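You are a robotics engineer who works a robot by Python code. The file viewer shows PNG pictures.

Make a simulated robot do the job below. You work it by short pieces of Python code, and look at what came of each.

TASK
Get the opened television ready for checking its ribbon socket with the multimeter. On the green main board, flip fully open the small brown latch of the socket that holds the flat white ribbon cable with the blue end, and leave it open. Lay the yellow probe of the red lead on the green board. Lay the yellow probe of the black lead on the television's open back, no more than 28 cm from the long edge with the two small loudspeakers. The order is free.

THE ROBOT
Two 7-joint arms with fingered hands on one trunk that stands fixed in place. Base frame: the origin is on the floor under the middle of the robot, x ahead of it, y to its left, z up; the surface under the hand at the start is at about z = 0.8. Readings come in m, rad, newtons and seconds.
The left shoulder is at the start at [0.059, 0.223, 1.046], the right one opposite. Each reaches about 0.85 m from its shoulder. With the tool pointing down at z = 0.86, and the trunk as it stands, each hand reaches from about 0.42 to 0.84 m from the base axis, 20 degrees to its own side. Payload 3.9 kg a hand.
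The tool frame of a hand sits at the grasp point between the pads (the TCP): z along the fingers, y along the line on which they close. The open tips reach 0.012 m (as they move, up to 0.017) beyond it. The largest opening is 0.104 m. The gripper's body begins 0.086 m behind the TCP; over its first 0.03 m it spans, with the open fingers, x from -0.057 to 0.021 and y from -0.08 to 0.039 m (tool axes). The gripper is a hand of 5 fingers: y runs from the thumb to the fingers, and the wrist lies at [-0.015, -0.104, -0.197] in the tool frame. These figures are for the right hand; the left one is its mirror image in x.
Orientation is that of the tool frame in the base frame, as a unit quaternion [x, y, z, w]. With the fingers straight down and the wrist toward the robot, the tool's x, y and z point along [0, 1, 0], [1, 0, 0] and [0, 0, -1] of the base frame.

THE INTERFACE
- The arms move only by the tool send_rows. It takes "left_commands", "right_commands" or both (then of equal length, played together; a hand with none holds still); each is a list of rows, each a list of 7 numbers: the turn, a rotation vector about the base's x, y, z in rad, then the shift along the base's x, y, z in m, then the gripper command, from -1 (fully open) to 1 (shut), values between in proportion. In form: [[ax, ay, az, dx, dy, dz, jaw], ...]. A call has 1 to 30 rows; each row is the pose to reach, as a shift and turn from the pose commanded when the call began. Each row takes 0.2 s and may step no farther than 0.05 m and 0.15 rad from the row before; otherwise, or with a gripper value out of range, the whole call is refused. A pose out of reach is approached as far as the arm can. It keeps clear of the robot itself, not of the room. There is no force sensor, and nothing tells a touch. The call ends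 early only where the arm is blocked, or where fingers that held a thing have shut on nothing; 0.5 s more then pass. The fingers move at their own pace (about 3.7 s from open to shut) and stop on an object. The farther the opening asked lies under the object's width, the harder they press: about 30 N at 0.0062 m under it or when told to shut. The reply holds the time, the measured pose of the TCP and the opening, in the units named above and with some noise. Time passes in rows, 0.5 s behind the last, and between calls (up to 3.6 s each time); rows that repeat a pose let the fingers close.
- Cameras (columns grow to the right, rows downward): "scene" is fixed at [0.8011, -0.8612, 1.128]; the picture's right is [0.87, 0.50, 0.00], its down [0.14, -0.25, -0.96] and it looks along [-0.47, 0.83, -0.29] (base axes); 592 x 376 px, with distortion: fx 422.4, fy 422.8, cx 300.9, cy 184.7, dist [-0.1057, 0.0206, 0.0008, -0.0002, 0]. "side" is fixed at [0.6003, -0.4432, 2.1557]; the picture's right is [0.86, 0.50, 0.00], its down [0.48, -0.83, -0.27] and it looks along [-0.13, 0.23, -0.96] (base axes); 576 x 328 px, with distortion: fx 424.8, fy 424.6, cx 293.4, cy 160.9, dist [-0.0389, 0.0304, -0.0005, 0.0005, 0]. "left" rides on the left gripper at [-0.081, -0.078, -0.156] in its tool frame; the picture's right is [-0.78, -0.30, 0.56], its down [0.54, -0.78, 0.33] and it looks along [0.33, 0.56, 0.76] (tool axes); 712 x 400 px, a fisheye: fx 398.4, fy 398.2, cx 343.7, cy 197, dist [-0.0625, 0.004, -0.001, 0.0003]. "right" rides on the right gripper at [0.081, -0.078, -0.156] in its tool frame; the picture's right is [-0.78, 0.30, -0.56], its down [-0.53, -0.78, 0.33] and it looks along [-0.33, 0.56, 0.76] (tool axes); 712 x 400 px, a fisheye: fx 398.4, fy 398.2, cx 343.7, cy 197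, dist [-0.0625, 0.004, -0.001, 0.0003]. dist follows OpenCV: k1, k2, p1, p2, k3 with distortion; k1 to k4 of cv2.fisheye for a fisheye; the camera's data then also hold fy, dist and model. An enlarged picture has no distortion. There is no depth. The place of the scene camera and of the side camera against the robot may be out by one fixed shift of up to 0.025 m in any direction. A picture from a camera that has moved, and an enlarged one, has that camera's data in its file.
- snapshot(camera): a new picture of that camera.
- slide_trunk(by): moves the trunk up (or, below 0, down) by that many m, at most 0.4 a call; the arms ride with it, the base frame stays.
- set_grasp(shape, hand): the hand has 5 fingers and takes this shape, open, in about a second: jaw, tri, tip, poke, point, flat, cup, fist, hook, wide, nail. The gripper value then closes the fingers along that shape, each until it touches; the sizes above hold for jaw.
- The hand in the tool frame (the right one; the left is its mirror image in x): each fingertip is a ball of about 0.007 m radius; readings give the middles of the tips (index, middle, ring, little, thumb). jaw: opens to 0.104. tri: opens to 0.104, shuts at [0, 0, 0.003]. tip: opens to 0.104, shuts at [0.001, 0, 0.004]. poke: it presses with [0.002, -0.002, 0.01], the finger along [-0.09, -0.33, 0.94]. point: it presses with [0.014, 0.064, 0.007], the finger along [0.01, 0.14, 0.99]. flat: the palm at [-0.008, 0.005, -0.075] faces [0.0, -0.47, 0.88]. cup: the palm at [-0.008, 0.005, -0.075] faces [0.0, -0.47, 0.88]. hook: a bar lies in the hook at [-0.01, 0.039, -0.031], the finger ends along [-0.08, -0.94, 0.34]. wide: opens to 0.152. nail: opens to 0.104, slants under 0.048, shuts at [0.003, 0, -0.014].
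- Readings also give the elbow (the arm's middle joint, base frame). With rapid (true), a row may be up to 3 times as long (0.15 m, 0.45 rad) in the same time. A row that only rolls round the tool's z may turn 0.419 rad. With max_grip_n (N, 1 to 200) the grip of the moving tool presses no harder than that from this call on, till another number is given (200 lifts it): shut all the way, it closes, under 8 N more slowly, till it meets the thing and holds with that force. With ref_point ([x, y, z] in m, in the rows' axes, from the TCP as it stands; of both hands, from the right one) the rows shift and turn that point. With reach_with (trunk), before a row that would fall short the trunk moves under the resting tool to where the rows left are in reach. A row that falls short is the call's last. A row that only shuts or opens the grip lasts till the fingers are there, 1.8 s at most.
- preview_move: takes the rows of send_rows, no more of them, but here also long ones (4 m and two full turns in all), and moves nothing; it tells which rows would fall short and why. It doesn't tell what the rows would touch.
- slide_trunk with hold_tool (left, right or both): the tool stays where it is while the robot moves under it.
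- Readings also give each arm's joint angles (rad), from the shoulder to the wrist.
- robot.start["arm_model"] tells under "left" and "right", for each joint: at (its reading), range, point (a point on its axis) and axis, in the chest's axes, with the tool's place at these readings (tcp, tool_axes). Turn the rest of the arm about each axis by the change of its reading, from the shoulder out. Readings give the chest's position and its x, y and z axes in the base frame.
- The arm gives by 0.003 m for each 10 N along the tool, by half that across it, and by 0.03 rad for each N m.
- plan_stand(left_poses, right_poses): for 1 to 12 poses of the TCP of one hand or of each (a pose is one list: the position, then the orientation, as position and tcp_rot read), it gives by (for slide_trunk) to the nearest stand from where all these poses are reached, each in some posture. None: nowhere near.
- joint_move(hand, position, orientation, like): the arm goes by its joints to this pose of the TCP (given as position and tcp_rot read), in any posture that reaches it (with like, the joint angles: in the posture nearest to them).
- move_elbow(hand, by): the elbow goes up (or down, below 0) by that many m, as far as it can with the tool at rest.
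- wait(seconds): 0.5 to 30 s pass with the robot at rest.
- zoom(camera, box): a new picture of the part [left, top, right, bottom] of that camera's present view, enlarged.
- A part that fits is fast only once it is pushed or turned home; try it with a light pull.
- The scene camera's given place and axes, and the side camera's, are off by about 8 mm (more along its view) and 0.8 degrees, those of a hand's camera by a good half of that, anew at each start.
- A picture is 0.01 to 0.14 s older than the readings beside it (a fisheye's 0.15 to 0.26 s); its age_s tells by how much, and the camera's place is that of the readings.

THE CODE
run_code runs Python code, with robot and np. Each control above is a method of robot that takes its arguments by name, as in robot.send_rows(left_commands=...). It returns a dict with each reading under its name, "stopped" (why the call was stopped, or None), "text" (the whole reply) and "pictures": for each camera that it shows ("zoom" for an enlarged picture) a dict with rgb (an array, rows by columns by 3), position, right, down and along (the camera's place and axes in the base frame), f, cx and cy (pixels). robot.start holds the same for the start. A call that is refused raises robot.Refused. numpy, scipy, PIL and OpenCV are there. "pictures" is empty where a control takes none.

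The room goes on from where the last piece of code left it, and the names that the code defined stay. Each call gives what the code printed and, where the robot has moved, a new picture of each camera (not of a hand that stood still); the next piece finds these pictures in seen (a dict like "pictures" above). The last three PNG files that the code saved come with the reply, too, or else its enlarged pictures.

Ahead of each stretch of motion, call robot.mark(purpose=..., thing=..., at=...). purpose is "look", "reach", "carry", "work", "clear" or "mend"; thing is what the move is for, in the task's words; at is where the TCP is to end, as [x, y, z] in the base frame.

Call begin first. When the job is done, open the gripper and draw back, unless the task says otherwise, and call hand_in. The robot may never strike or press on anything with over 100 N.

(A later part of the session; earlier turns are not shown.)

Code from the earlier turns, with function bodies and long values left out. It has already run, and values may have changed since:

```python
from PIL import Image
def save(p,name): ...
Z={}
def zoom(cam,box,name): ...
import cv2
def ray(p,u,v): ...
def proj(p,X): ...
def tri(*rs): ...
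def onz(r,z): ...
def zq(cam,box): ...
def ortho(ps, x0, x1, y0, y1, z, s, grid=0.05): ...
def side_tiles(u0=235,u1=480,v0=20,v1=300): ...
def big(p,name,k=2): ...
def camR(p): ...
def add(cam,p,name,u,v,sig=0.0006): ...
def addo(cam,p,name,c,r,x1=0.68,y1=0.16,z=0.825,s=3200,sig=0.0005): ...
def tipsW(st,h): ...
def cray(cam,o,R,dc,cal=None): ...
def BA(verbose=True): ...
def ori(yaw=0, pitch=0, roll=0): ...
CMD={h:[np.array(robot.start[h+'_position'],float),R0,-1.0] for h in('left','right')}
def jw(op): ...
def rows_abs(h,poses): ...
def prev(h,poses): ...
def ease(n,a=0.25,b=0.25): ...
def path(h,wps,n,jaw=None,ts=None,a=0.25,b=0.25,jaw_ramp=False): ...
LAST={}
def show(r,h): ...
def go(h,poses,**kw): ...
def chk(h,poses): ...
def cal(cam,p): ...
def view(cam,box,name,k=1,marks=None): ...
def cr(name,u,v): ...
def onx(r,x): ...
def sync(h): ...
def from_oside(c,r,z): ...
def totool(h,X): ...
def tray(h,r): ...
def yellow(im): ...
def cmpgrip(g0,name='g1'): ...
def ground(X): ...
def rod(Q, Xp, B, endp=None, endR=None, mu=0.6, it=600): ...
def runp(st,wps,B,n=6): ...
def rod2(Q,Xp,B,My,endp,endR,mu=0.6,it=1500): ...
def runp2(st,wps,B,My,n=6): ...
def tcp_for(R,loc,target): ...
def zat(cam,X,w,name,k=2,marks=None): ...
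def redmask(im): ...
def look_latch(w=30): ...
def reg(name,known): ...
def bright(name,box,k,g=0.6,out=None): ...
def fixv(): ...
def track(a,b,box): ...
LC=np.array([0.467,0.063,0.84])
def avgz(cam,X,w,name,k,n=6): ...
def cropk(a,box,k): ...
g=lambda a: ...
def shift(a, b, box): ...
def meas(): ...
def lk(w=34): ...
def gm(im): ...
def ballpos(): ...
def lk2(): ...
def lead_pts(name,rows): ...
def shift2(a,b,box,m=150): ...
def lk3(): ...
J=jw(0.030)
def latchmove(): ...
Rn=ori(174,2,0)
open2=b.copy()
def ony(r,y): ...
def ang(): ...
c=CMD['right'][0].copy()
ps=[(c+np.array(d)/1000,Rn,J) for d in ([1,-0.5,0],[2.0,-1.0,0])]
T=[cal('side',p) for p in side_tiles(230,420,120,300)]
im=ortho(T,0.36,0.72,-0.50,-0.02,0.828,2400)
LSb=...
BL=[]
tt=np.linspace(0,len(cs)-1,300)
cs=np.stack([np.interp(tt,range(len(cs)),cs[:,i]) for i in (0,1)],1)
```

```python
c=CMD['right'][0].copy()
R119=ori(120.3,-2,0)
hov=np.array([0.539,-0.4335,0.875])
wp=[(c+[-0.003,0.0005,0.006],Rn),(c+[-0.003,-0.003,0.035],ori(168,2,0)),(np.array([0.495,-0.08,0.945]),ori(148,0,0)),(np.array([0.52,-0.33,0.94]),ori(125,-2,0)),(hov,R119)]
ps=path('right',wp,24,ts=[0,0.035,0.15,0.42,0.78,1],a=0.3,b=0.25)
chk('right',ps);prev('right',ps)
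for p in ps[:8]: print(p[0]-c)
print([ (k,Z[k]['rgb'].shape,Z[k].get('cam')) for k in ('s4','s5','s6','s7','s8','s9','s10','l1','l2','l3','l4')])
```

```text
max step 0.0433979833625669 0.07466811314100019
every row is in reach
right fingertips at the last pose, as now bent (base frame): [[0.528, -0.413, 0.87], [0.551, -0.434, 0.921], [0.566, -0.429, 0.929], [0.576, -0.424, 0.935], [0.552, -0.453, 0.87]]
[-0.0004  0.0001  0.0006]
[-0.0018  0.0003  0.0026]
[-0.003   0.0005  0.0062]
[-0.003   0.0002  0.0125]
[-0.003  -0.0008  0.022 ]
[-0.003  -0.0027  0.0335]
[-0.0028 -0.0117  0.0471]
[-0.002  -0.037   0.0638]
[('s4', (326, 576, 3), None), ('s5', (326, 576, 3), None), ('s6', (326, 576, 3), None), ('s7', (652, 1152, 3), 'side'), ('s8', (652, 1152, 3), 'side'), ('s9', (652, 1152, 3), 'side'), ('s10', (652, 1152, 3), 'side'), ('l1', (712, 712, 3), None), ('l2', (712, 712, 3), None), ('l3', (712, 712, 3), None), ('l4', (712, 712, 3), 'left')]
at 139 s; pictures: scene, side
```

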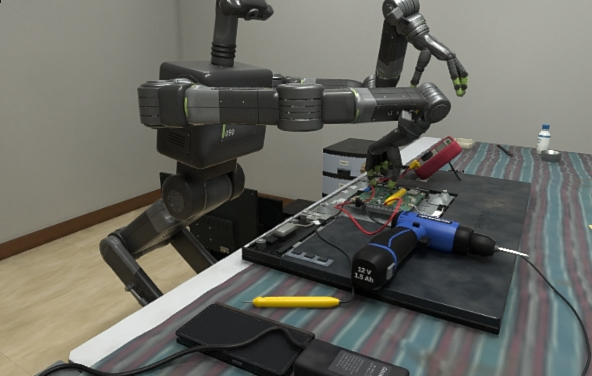

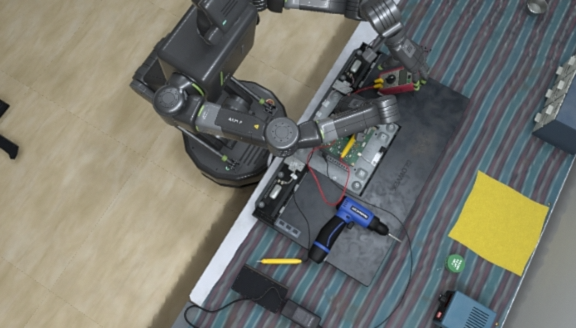

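```python
robot.mark(purpose='reach',thing='yellow probe of the black lead',at=[0.539,-0.4328,0.7972])
go('right',ps)
r=robot.set_grasp(shape='nail',hand='right');LAST.update(r);CMD['right'][2]=-1
b=avgz('scene',LC+[0,0,0.004],28,'cl',2,3)['rgb'];print('lip',shift(open2,b,(520,470,565,510)))
T=[cal('side',p) for p in side_tiles(230,480,20,300)]
Image.fromarray(ortho(T,0.36,0.72,-0.50,0.32,0.824,1900)).save('ortho.png')
```

```text
t 145.1 stopped None
right pos [0.5389, -0.4327, 0.875] cmd [ 0.539  -0.4335  0.875 ] rot err deg [-0.0462 -0.1992  0.077 ] gap 0.0303
tips tool [[0.0001, 0.0208, 0.004], [-0.0088, -0.0043, -0.0474], [-0.0245, -0.0066, -0.0547], [-0.0362, -0.0076, -0.0608], [0.0003, -0.0226, 0.003]]
tips base
 [[ 0.5282 -0.4147  0.8717]
 [ 0.5493 -0.4333  0.9223]
 [ 0.5641 -0.4276  0.9295]
 [ 0.5748 -0.4227  0.9356]
 [ 0.55   -0.4522  0.8713]]
joints [1.915, 0.705, -2.054, 0.478, 2.461, -1.986, -2.278] elbow [0.3206, -0.4206, 1.0799] chest [0.0243, -0.0013, 1.0511]
lip [0.17 0.18 0.99]
at 150 s; pictures: scene, right, side, cl.png, ortho.png
```

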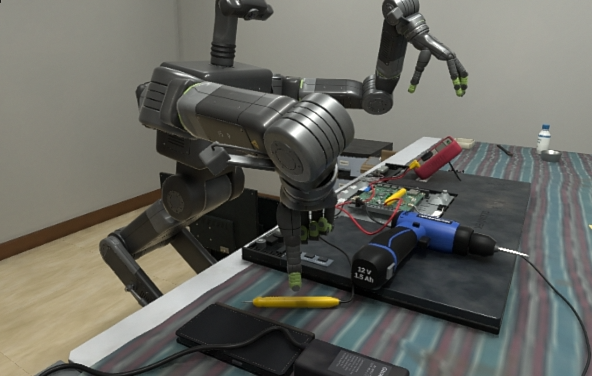

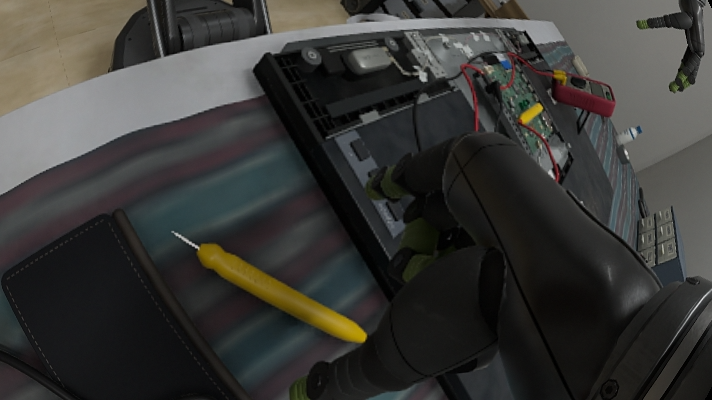

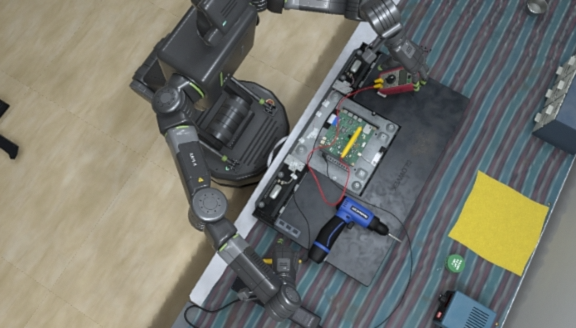

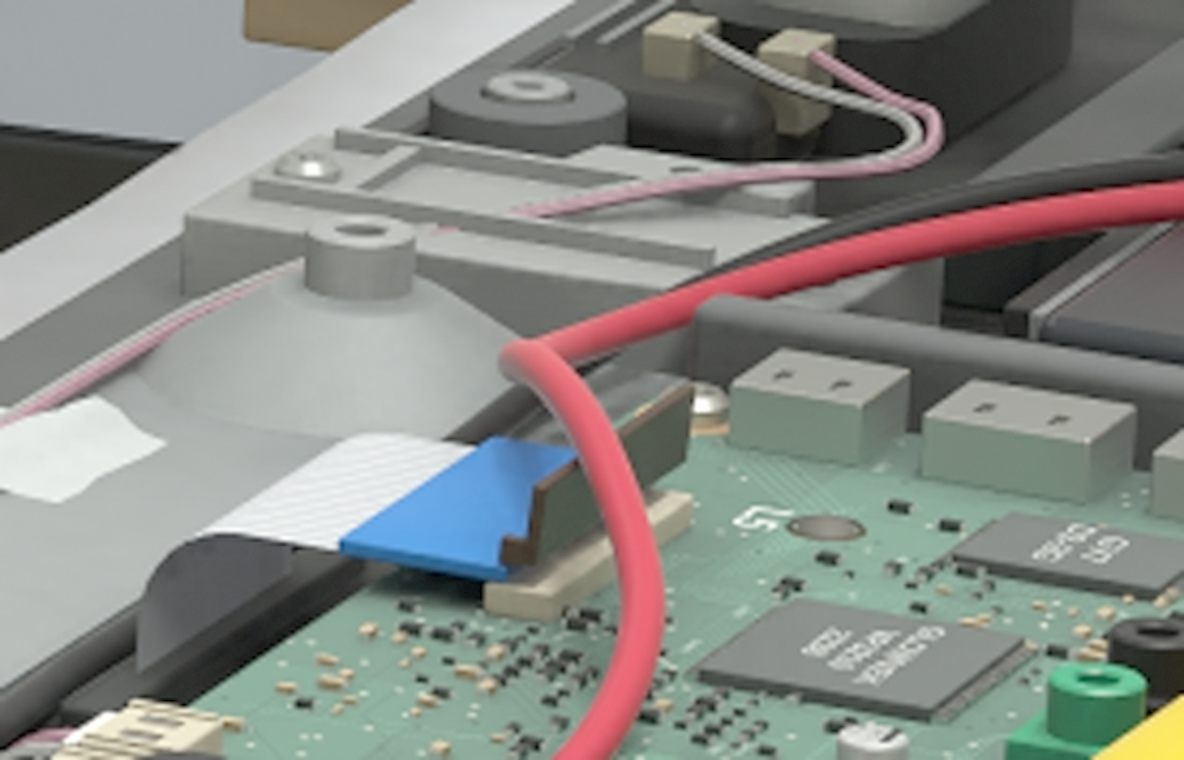

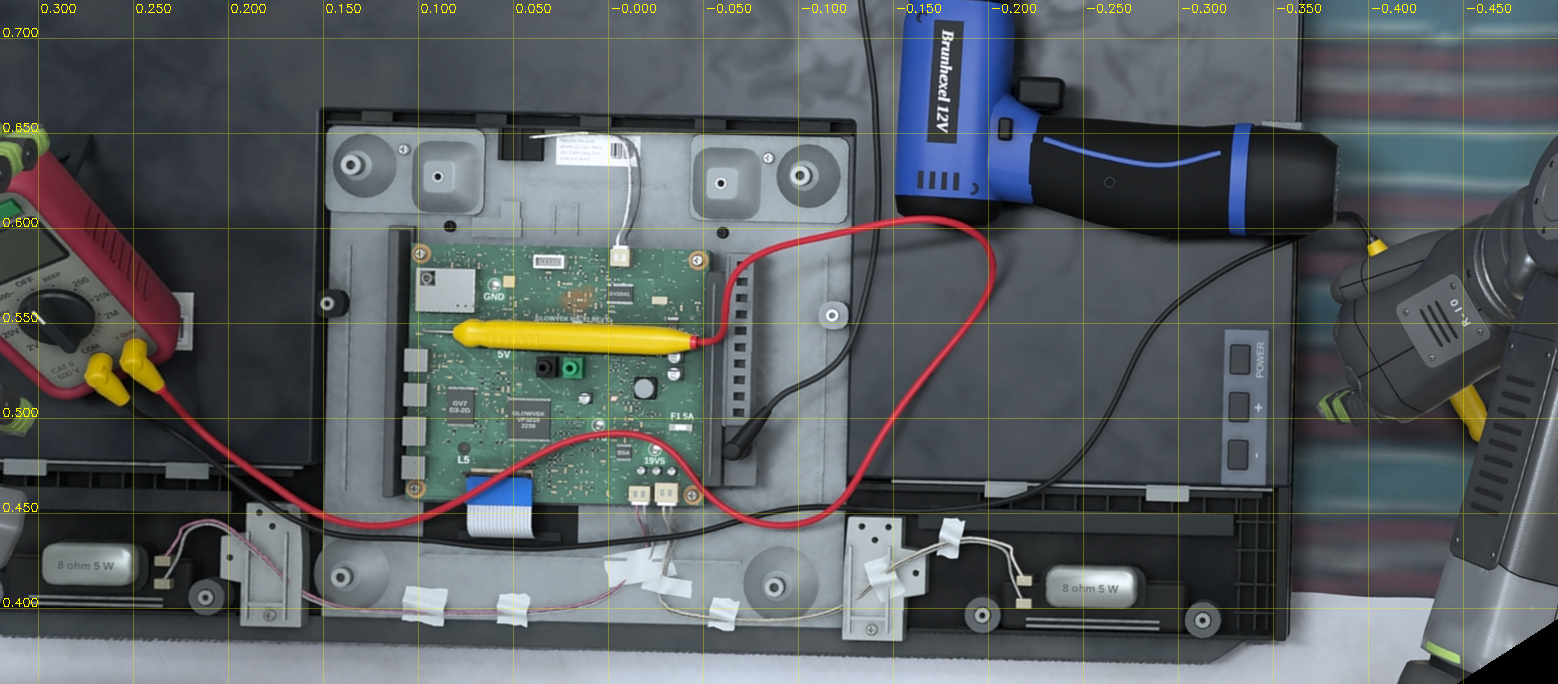

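```python
q=view('right',[150,140,410,400],'r1',1)
m=yellow(q['rgb']);n,lab,st,_=cv2.connectedComponentsWithStats(m.astype(np.uint8));k=1+st[1:,4].argmax()
vs,us=np.where(lab==k);idx=np.random.choice(len(us),1500)
P=np.array([onz(cr('r1',us[i],vs[i]),0.8067) for i in idx]);mu=P.mean(0);w,V=np.linalg.eigh(np.cov((P-mu)[:,:2].T));ax=V[:,1]
s=(P-mu)[:,:2]@ax;print(mu,np.degrees(np.arctan2(ax[1],ax[0]))%180,mu[:2]+ax*s.min(),mu[:2]+ax*s.max())
print(LAST['right_position'],LAST['right_fingertips'])
G=np.array([0.539,-0.4328,0.7972]);J=jw(0.028)
Rp=ori(48,-2,0)
prev('right',[(G+[0,0,0.02],R119,J),(G,R119,J),(G+[-0.005,-0.005,0.06],R119,J),(np.array([0.52,-0.33,0.875]),ori(85,-2,0),J),(np.array([0.518,-0.232,0.86]),Rp,J),(np.array([0.518,-0.232,0.823]),Rp,J)])
```

```text
[ 0.5354 -0.4358  0.8067] 30.780000007027525 [ 0.5958 -0.3999] [ 0.4877 -0.4643]
[0.5389, -0.4328, 0.8747] [[-0.0005, 0.0574, 0.0037], [-0.0088, -0.0043, -0.0474], [-0.0245, -0.0066, -0.0547], [-0.0362, -0.0076, -0.0608], [0.0004, -0.0581, 0.0019]]
every row is in reach
right fingertips at the last pose, as now bent (base frame): [[0.558, -0.19, 0.821], [0.522, -0.242, 0.869], [0.532, -0.255, 0.877], [0.539, -0.264, 0.883], [0.48, -0.276, 0.818]]
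at 153 s; pictures: scene, side, r1.png
```

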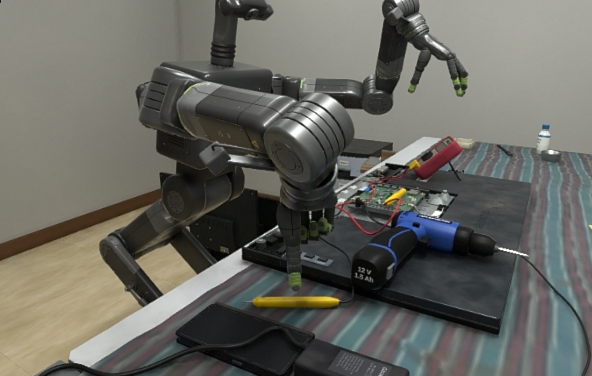

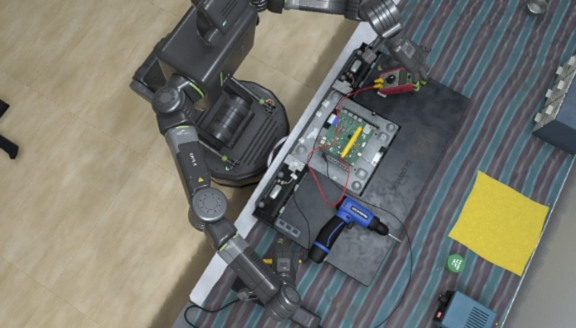

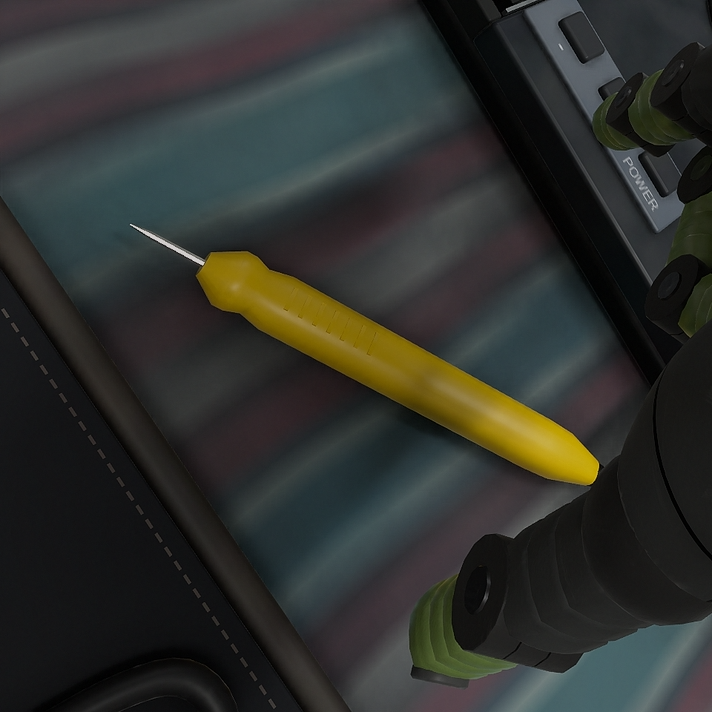

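```python
G=np.array([0.5422,-0.4310,0.7972])
robot.mark(purpose='reach',thing='yellow probe of the black lead',at=G.tolist())
ps=path('right',[(G+[0,0,0.025],R119),(G,R119)],16,jaw=J,a=0.4,b=0.3)
go('right',ps,max_grip_n=5)
view('right',[160,140,440,380],'r1',1);zat('scene',G+[0,0,0.015],90,'s2',2);
```

```text
t 158.3 stopped None
right pos [0.5431, -0.4313, 0.796] cmd [ 0.5422 -0.431   0.7972] rot err deg [ 0.0943 -0.2799  0.0745] gap 0.0285
tips tool [[0.0024, 0.0211, -0.0143], [-0.0088, -0.0043, -0.0474], [-0.0245, -0.0066, -0.0547], [-0.0368, -0.0075, -0.0607], [0.0025, -0.0221, -0.0153]]
tips base
 [[ 0.5305 -0.4148  0.811 ]
 [ 0.5535 -0.4321  0.8433]
 [ 0.5683 -0.4263  0.8506]
 [ 0.5794 -0.4211  0.8566]
 [ 0.5523 -0.4521  0.8105]]
joints [1.737, 0.665, -1.99, 0.389, 2.428, -1.906, -2.368] elbow [0.3286, -0.4114, 1.0372] chest [0.0245, -0.0012, 1.0511]
at 158 s; pictures: scene, right, side, r1.png, s2.png
```

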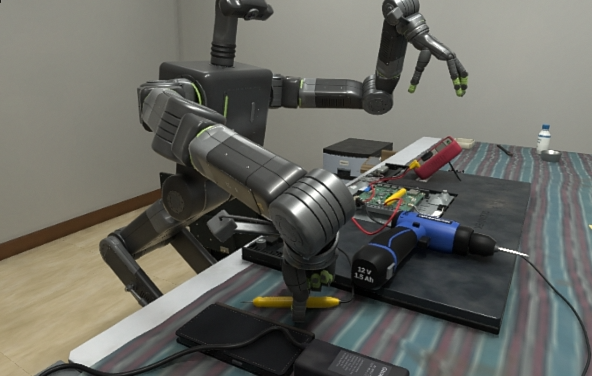

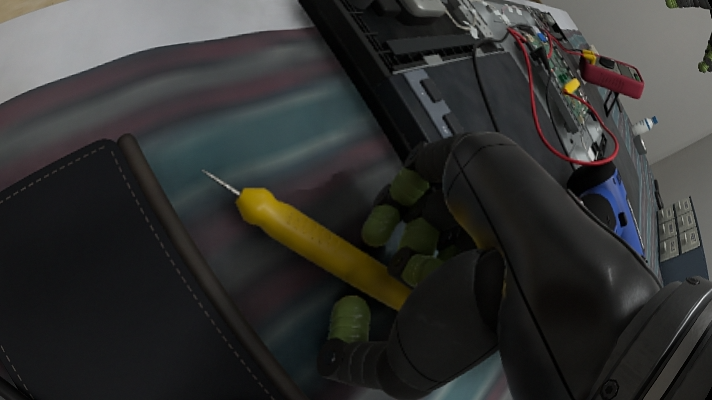

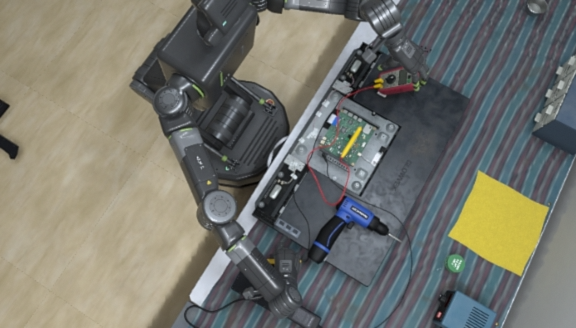

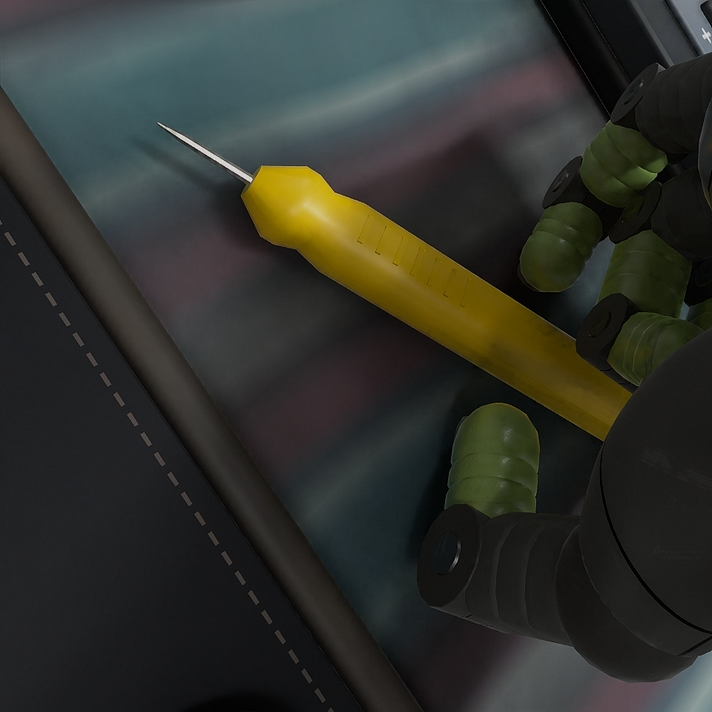

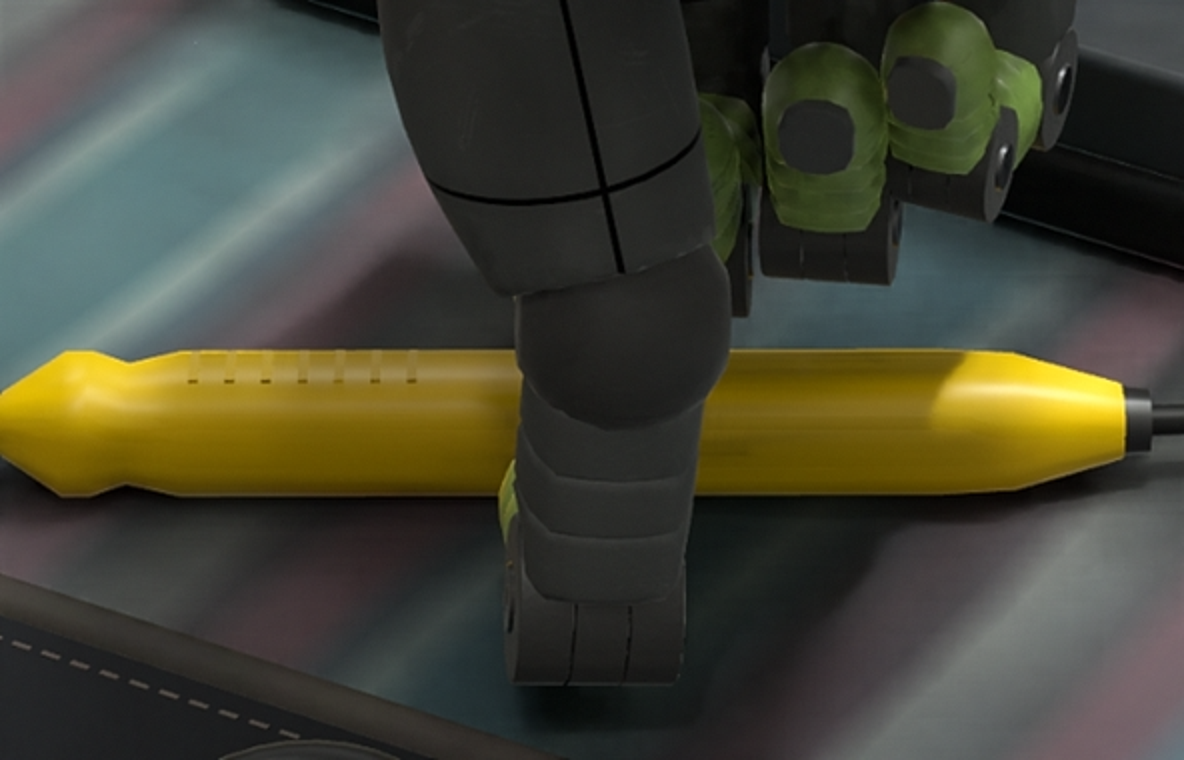

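```python
nose=np.array([0.4853,-0.4646,0.8067]);tipb=np.array([0.4699,-0.4736,0.8068])
rr=reg('r1',[(nose,250,181),(tipb,158,123)])
print('disc',tri(rr(451,556),cr('s2',511,605)))
print('probe top/bottom', [tri(cr('s2',400,v),(nose+[0,0,dz],np.array([0.861,0.509,0.])))[1] for v,dz in ((423,0),)])
t=tipsW(LAST,'right')
for nm,uv,k in (('thumb',(497,445),4),('index',(553,260),0)):
    o,d=rr(*uv);print(nm,[onz((o,d),z).round(4) for z in (0.808,0.811)],t[k])
o,d=cr('s2',570,492);print('thumb ball',tri((o,d),rr(497,445)))
bright('s2',[420,400,800,760],3,g=0.45)
```

```text
shift [-0.0018  0.0017 -0.0008]
disc (array([ 0.5578, -0.4737,  0.8138]), [0.0004891246855706305, 0.0004891246855705299])
probe top/bottom [[0.00010071809960248957, 0.0001007180996024395]]
thumb [array([ 0.5517, -0.45  ,  0.808 ]), array([ 0.5507, -0.452 ,  0.811 ])] [ 0.5523 -0.4521  0.8105]
index [array([ 0.5303, -0.4121,  0.808 ]), array([ 0.5298, -0.415 ,  0.811 ])] [ 0.5305 -0.4148  0.811 ]
thumb ball (array([ 0.5509, -0.4517,  0.8115]), [0.0006338773552365994, 0.000633877355236652])
at 158 s; pictures: s2_b.png
```

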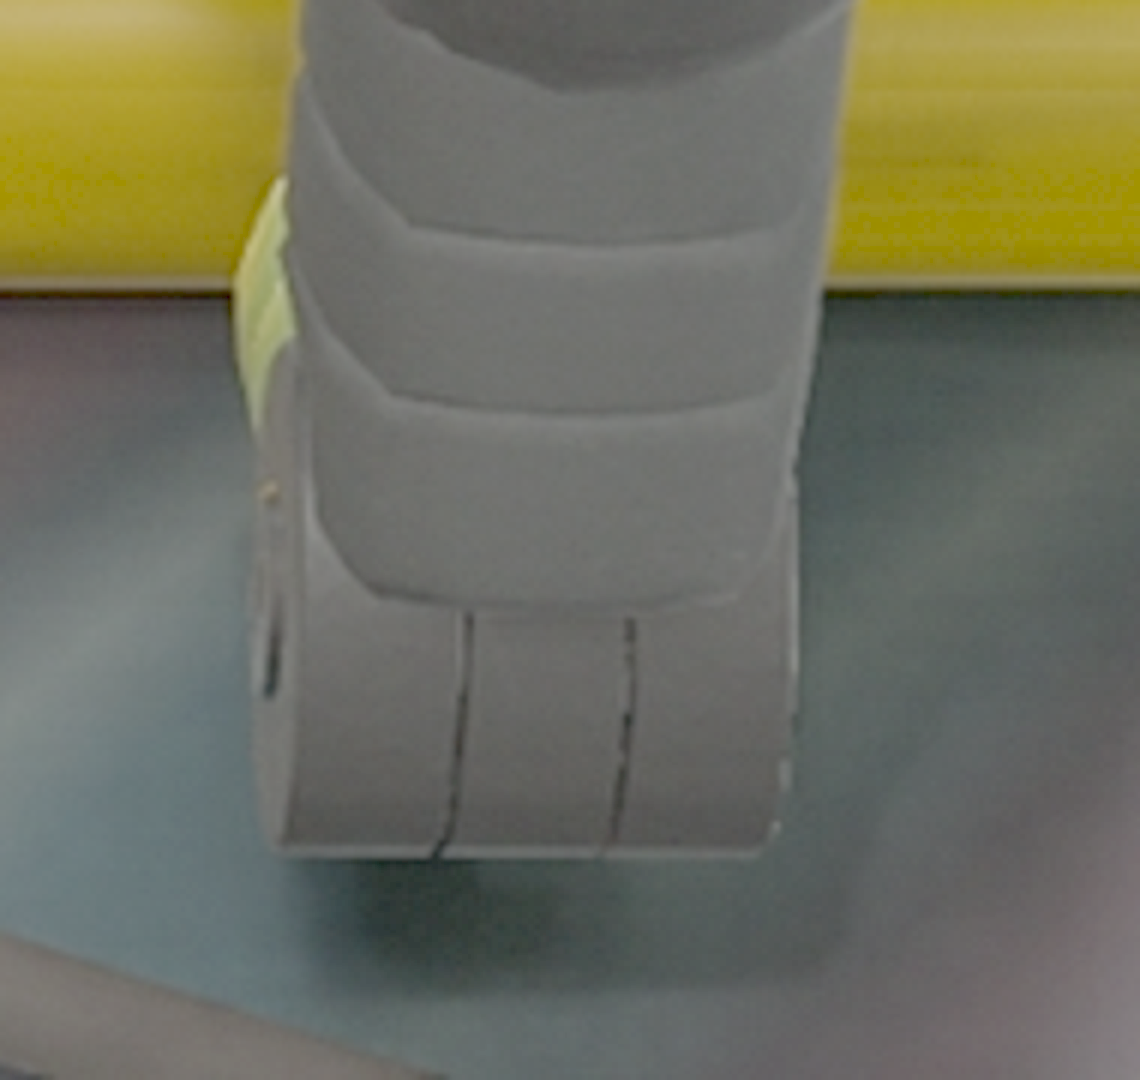

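```python
G=np.array([0.5420,-0.4310,0.7948])
go('right',[(G+[0,0,0.0008],R119,J),(G,R119,J),(G,R119,1.0)],max_grip_n=5)
g0=view('right',[160,140,440,380],'g0',1);zat('scene',G+[0,0,0.015],130,'s2',2);
```

```text
t 160.5 stopped None
right pos [0.5438, -0.4317, 0.7944] cmd [ 0.542  -0.431   0.7948] rot err deg [-0.0462 -0.1992  0.077 ] gap 0.0093
tips tool [[0.0045, 0.0114, -0.0144], [-0.008, -0.0035, -0.0522], [-0.0252, -0.0071, -0.0599], [-0.035, -0.0077, -0.0656], [0.0031, -0.0144, -0.016]]
tips base
 [[ 0.5344 -0.4246  0.8092]
 [ 0.5532 -0.4322  0.8465]
 [ 0.57   -0.4268  0.8541]
 [ 0.5788 -0.4226  0.8598]
 [ 0.5486 -0.4462  0.8099]]
joints [1.731, 0.661, -1.988, 0.38, 2.428, -1.906, -2.374] elbow [0.3283, -0.4058, 1.0329] chest [0.0244, -0.0012, 1.0511]
at 160 s; pictures: scene, right, side, g0.png, s2.png
```

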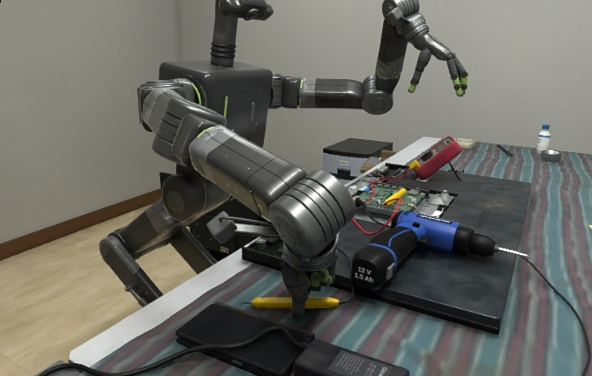

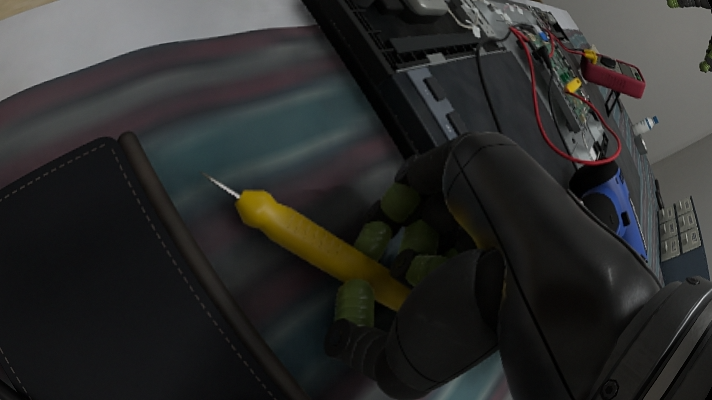

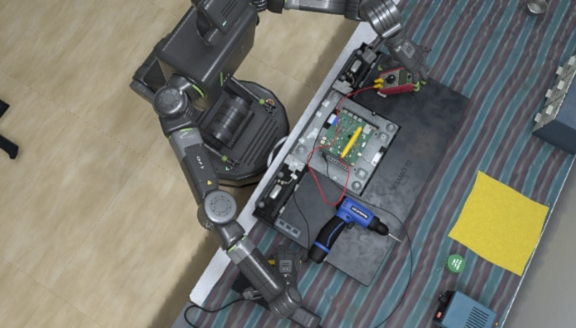

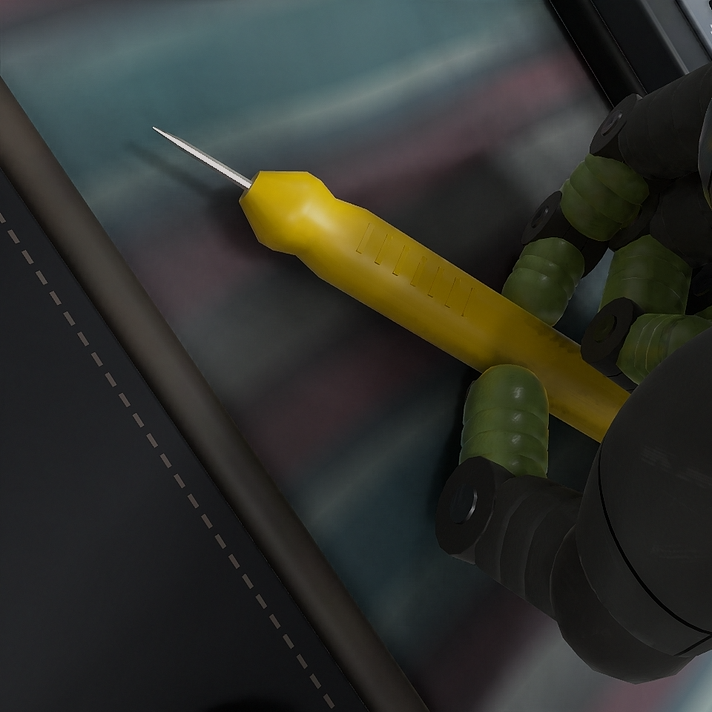

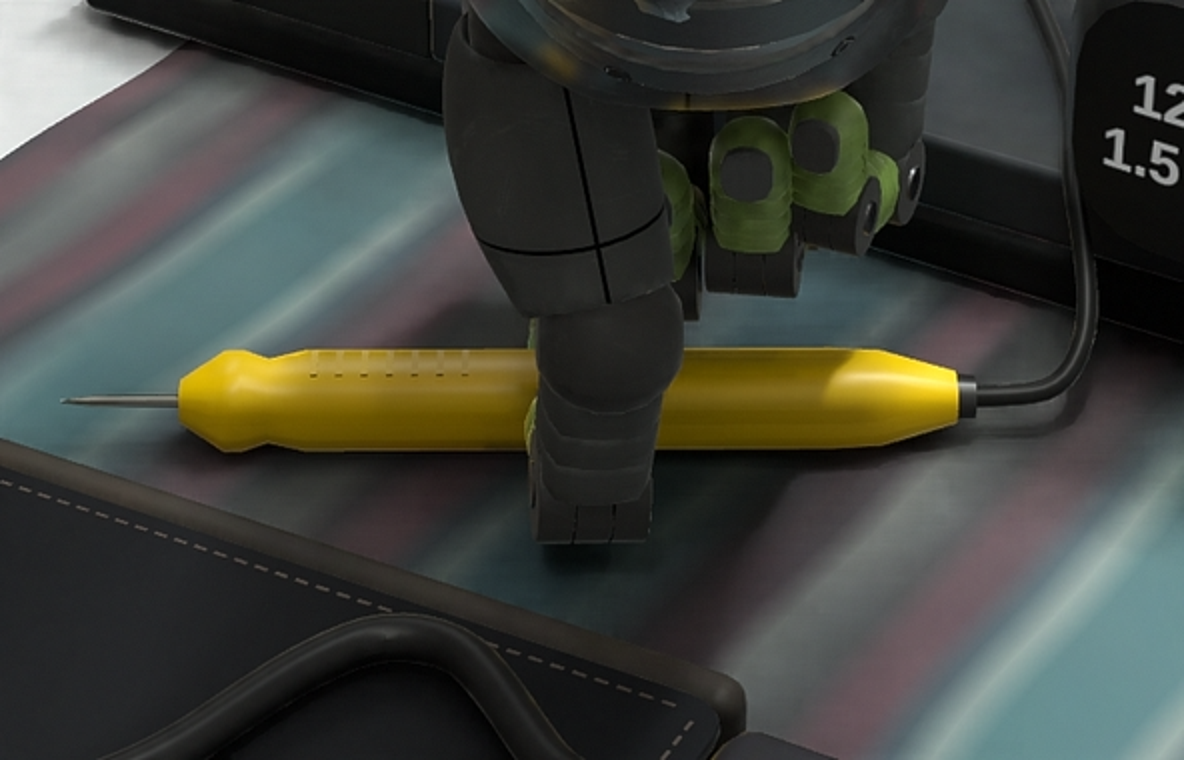

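```python
PL=np.array([0.519,-0.230,0.821])
robot.mark(purpose='carry',thing='yellow probe of the black lead',at=PL.tolist())
ps=[(G+np.array(d)/1000,R119,1.0) for d in ([0,0,4],[-0.5,0,12],[-2,0,20],[-5,0,28],[-9,0,36],[-13,1,43])]
go('right',ps);cmpgrip(g0);zat('scene',np.array([0.54,-0.33,0.84]),220,'s2',2);
```

```text
t 162.2 stopped None
right pos [0.5292, -0.4286, 0.8369] cmd [ 0.529  -0.43    0.8378] rot err deg [-0.1574 -0.2273 -0.0331] gap 0.009
tips tool [[0.0045, 0.0114, -0.0144], [-0.0083, -0.0022, -0.0564], [-0.0246, -0.0056, -0.0636], [-0.0373, -0.0055, -0.0691], [0.0027, -0.0124, -0.0163]]
tips base
 [[ 0.5198 -0.4214  0.8516]
 [ 0.5382 -0.4279  0.8932]
 [ 0.5541 -0.4228  0.9003]
 [ 0.5651 -0.4164  0.9059]
 [ 0.5333 -0.4411  0.8528]]
joints [1.876, 0.784, -2.033, 0.639, 2.443, -1.871, -2.251] elbow [0.303, -0.4406, 1.0701] chest [0.0237, -0.0004, 1.0528]
at 162 s; pictures: scene, right, side, g1.png, s2.png
```

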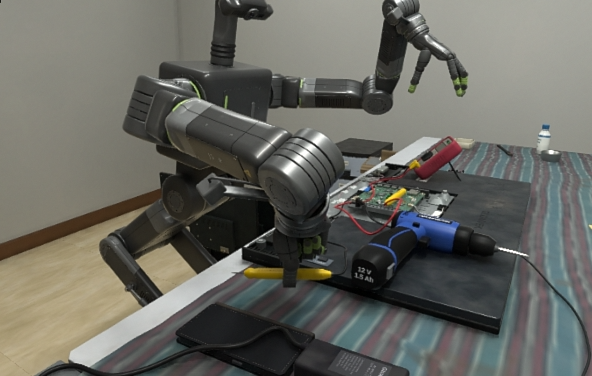

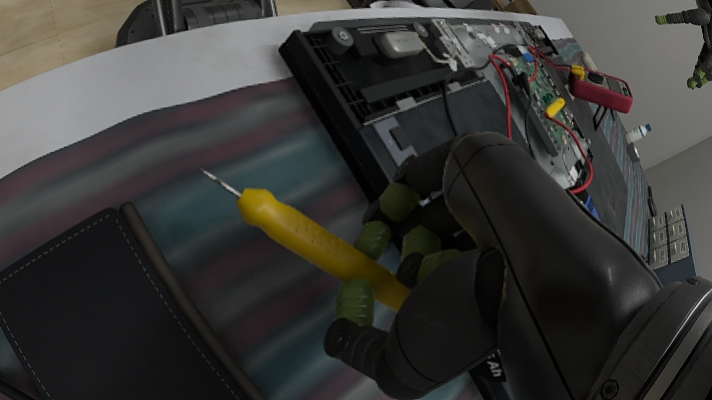

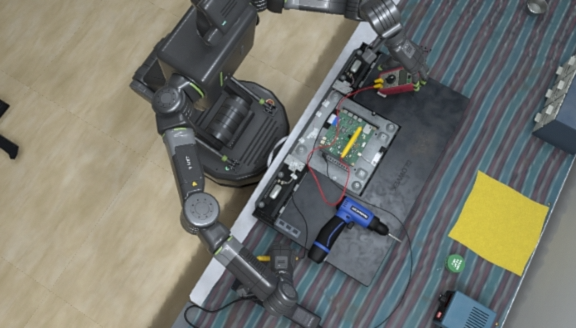

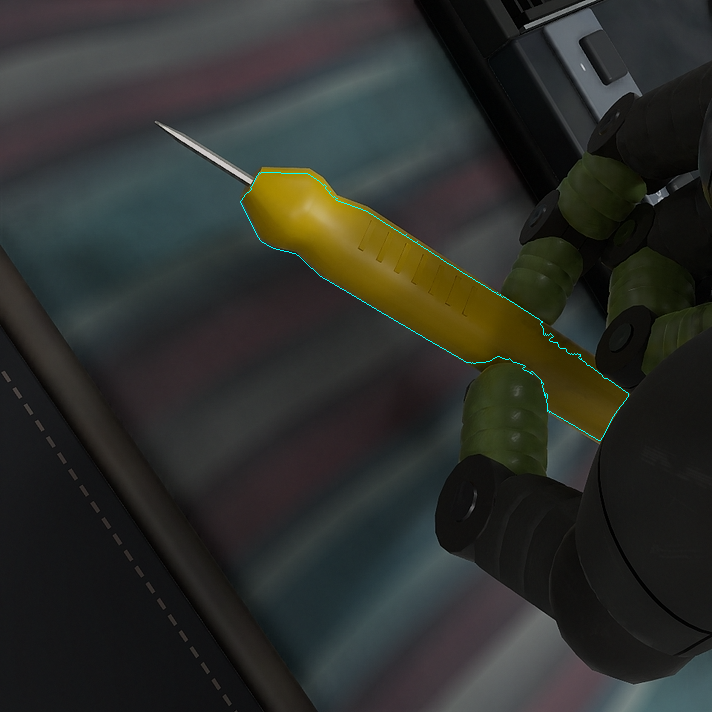

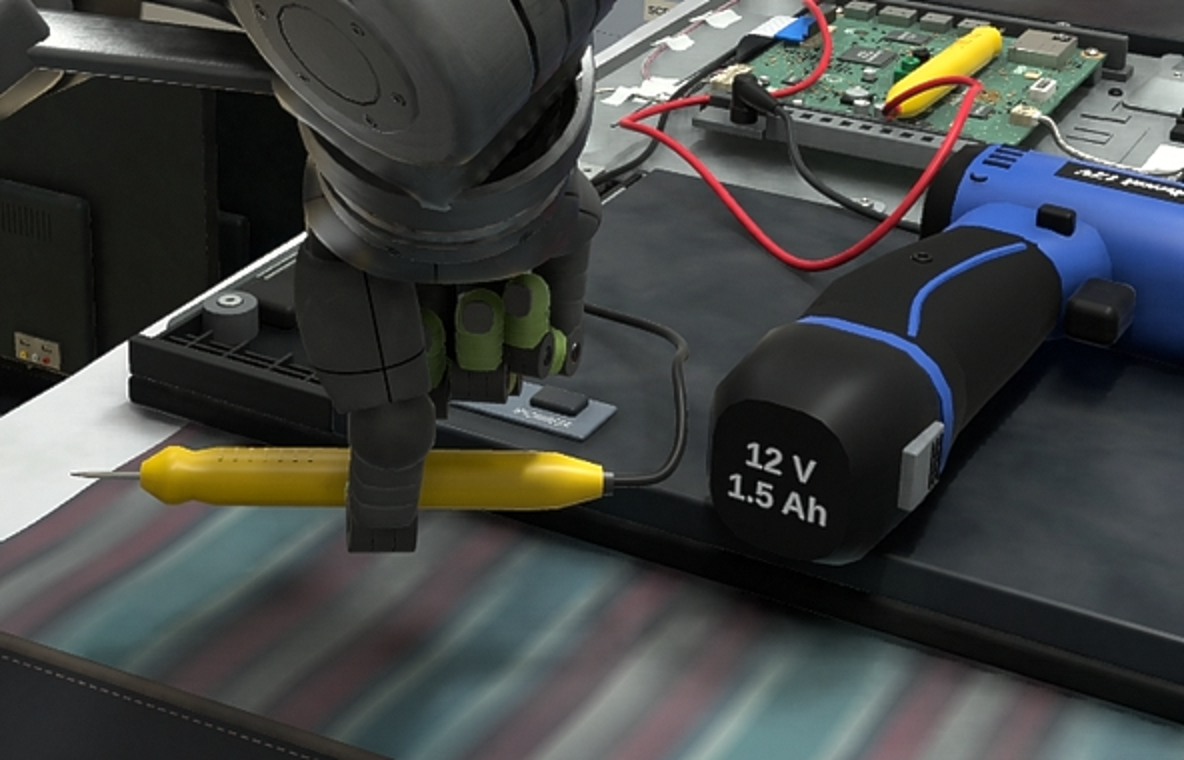

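```python
Rp=ori(92,-2,0)
PL=np.array([0.519,-0.252,0.821])
robot.mark(purpose='carry',thing='yellow probe of the black lead',at=PL.tolist())
ps=path('right',[(np.array([0.520,-0.395,0.856]),ori(114,-2,0)),(np.array([0.515,-0.32,0.857]),ori(101,-2,0)),(np.array([0.518,-0.254,0.843]),Rp)],14,a=0.3,b=0.35)
chk('right',ps);go('right',ps);cmpgrip(g0);zat('scene',np.array([0.52,-0.22,0.84]),200,'s2',2);zat('side',np.array([0.52,-0.18,0.83]),170,'s1',2);
```

```text
max step 0.019755591751689294 0.058294908354598274
t 166.3 stopped None
right pos [0.5191, -0.2555, 0.8423] cmd [ 0.518 -0.254  0.843] rot err deg [-0.0455 -0.3785 -0.0587] gap 0.009
tips tool [[0.0045, 0.0114, -0.0144], [-0.0083, -0.0022, -0.0564], [-0.0246, -0.0056, -0.0636], [-0.0373, -0.0055, -0.0691], [0.0027, -0.0124, -0.0163]]
tips base
 [[ 0.5141 -0.2448  0.857 ]
 [ 0.5272 -0.2593  0.8986]
 [ 0.5435 -0.2624  0.9058]
 [ 0.5562 -0.2621  0.9114]
 [ 0.5167 -0.2685  0.8582]]
joints [1.981, 0.962, -1.962, 1.468, 2.398, -1.157, -1.346] elbow [0.2581, -0.4783, 1.0878] chest [0.023, -0.0007, 1.0536]
at 166 s; pictures: scene, right, side, g1.png, s2.png, s1.png
```

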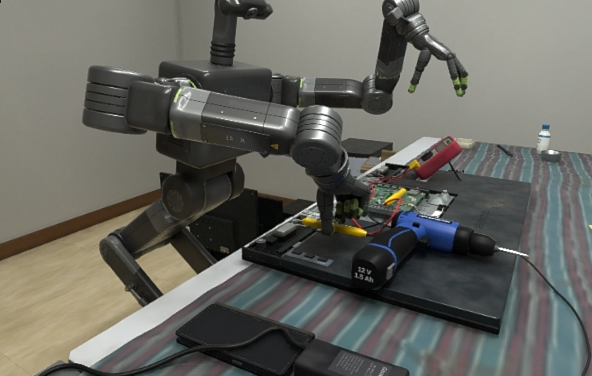

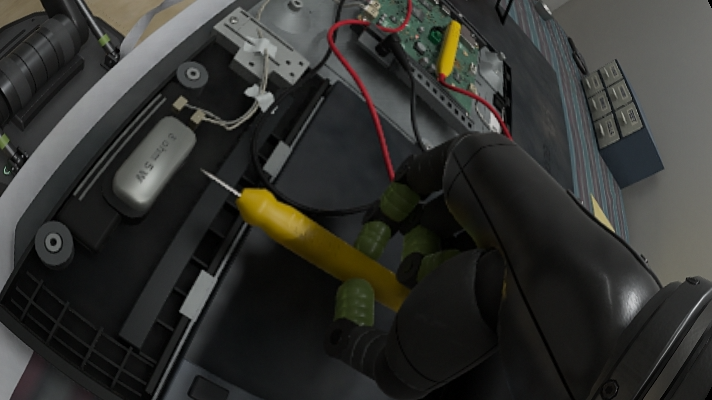

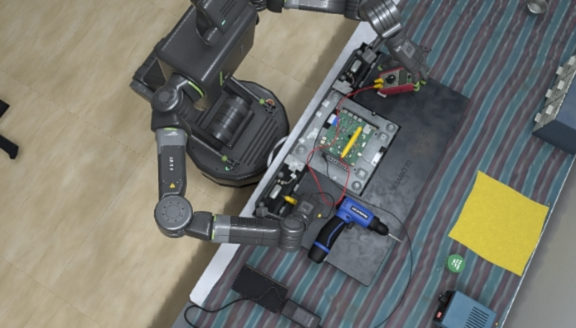

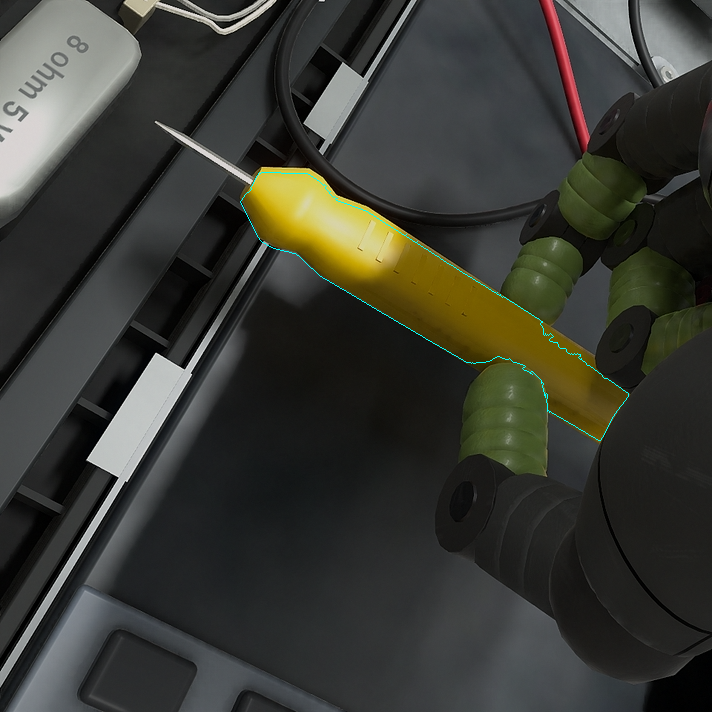

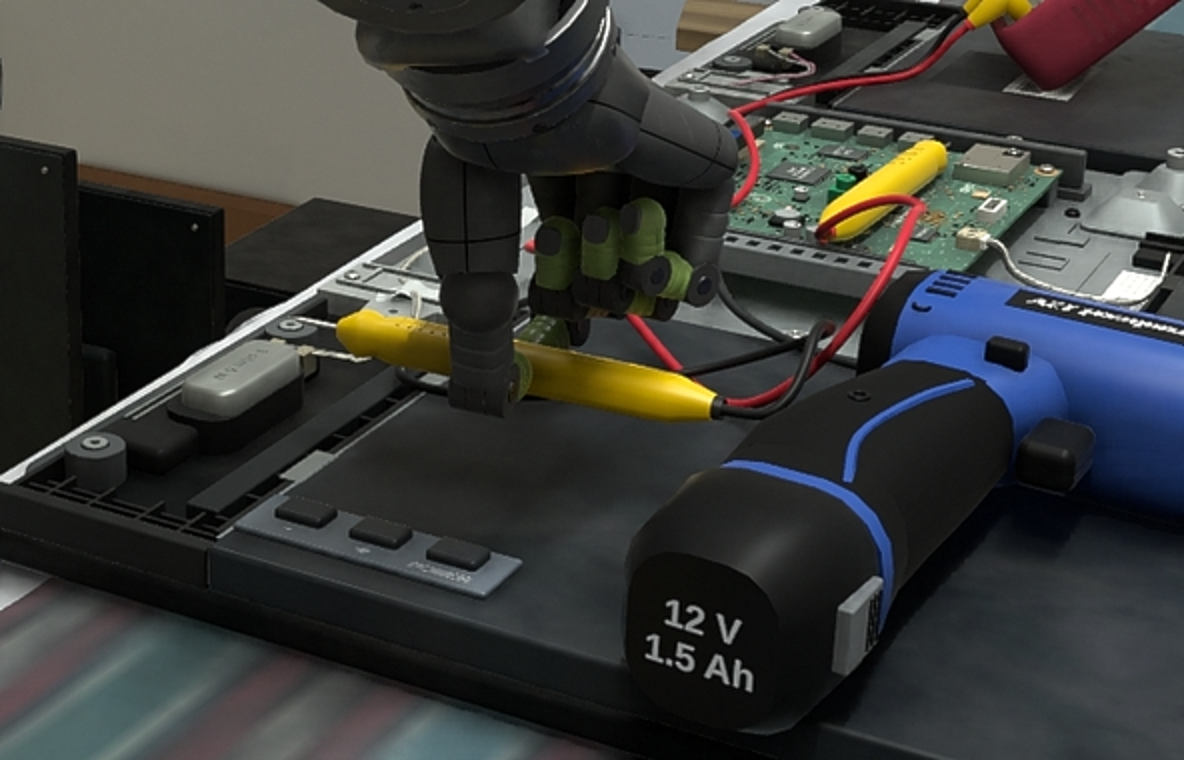

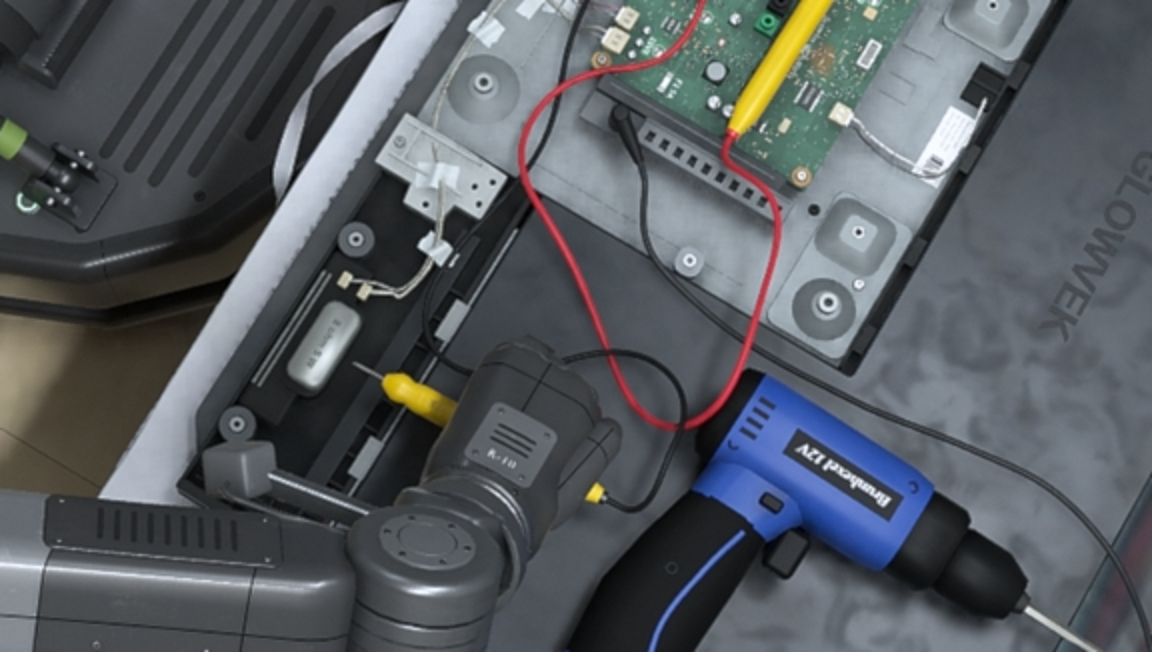

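```python
import inspect
print(CMD['right'][0], CMD['right'][2])
print({k:LAST[k] for k in LAST if k not in ('pictures','text')})
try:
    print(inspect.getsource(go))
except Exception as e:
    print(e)
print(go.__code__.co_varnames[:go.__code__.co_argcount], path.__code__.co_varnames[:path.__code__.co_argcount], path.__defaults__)
from PIL import Image
p=robot.snapshot(camera='right')['pictures']['right']
Image.fromarray(p['rgb']).resize((1424,800),Image.LANCZOS).save('r.png')
zat('scene',np.array([0.52,-0.25,0.85]),130,'s',2)
zat('side',np.array([0.52,-0.2,0.83]),70,'t',2)
```

```text
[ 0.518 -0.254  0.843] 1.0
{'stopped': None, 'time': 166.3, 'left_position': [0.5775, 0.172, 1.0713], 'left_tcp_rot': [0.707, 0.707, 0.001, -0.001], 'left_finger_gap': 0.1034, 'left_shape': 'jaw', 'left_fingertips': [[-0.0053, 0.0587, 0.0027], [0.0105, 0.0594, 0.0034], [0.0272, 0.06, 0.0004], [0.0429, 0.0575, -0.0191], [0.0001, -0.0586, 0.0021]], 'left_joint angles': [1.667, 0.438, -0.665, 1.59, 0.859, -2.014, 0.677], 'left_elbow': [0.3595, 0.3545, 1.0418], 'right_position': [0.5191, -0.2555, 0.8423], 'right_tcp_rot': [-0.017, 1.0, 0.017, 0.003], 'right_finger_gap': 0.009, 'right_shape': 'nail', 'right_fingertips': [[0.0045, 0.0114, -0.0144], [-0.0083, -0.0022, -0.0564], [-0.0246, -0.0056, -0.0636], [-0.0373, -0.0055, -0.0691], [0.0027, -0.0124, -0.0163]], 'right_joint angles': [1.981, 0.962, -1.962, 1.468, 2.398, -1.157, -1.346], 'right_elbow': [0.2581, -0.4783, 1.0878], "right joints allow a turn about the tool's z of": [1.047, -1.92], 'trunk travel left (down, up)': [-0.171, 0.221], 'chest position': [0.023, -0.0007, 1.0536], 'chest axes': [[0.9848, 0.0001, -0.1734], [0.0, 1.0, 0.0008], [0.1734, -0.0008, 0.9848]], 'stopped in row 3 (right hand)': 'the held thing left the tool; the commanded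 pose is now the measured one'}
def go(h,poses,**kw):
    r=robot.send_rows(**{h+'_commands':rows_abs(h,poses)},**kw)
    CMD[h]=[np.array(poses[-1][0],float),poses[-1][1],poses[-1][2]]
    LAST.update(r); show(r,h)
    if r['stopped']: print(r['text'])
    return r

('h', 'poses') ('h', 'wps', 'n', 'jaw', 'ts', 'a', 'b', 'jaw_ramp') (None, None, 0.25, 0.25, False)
at 166 s; pictures: r.png, s.png, t.png
```

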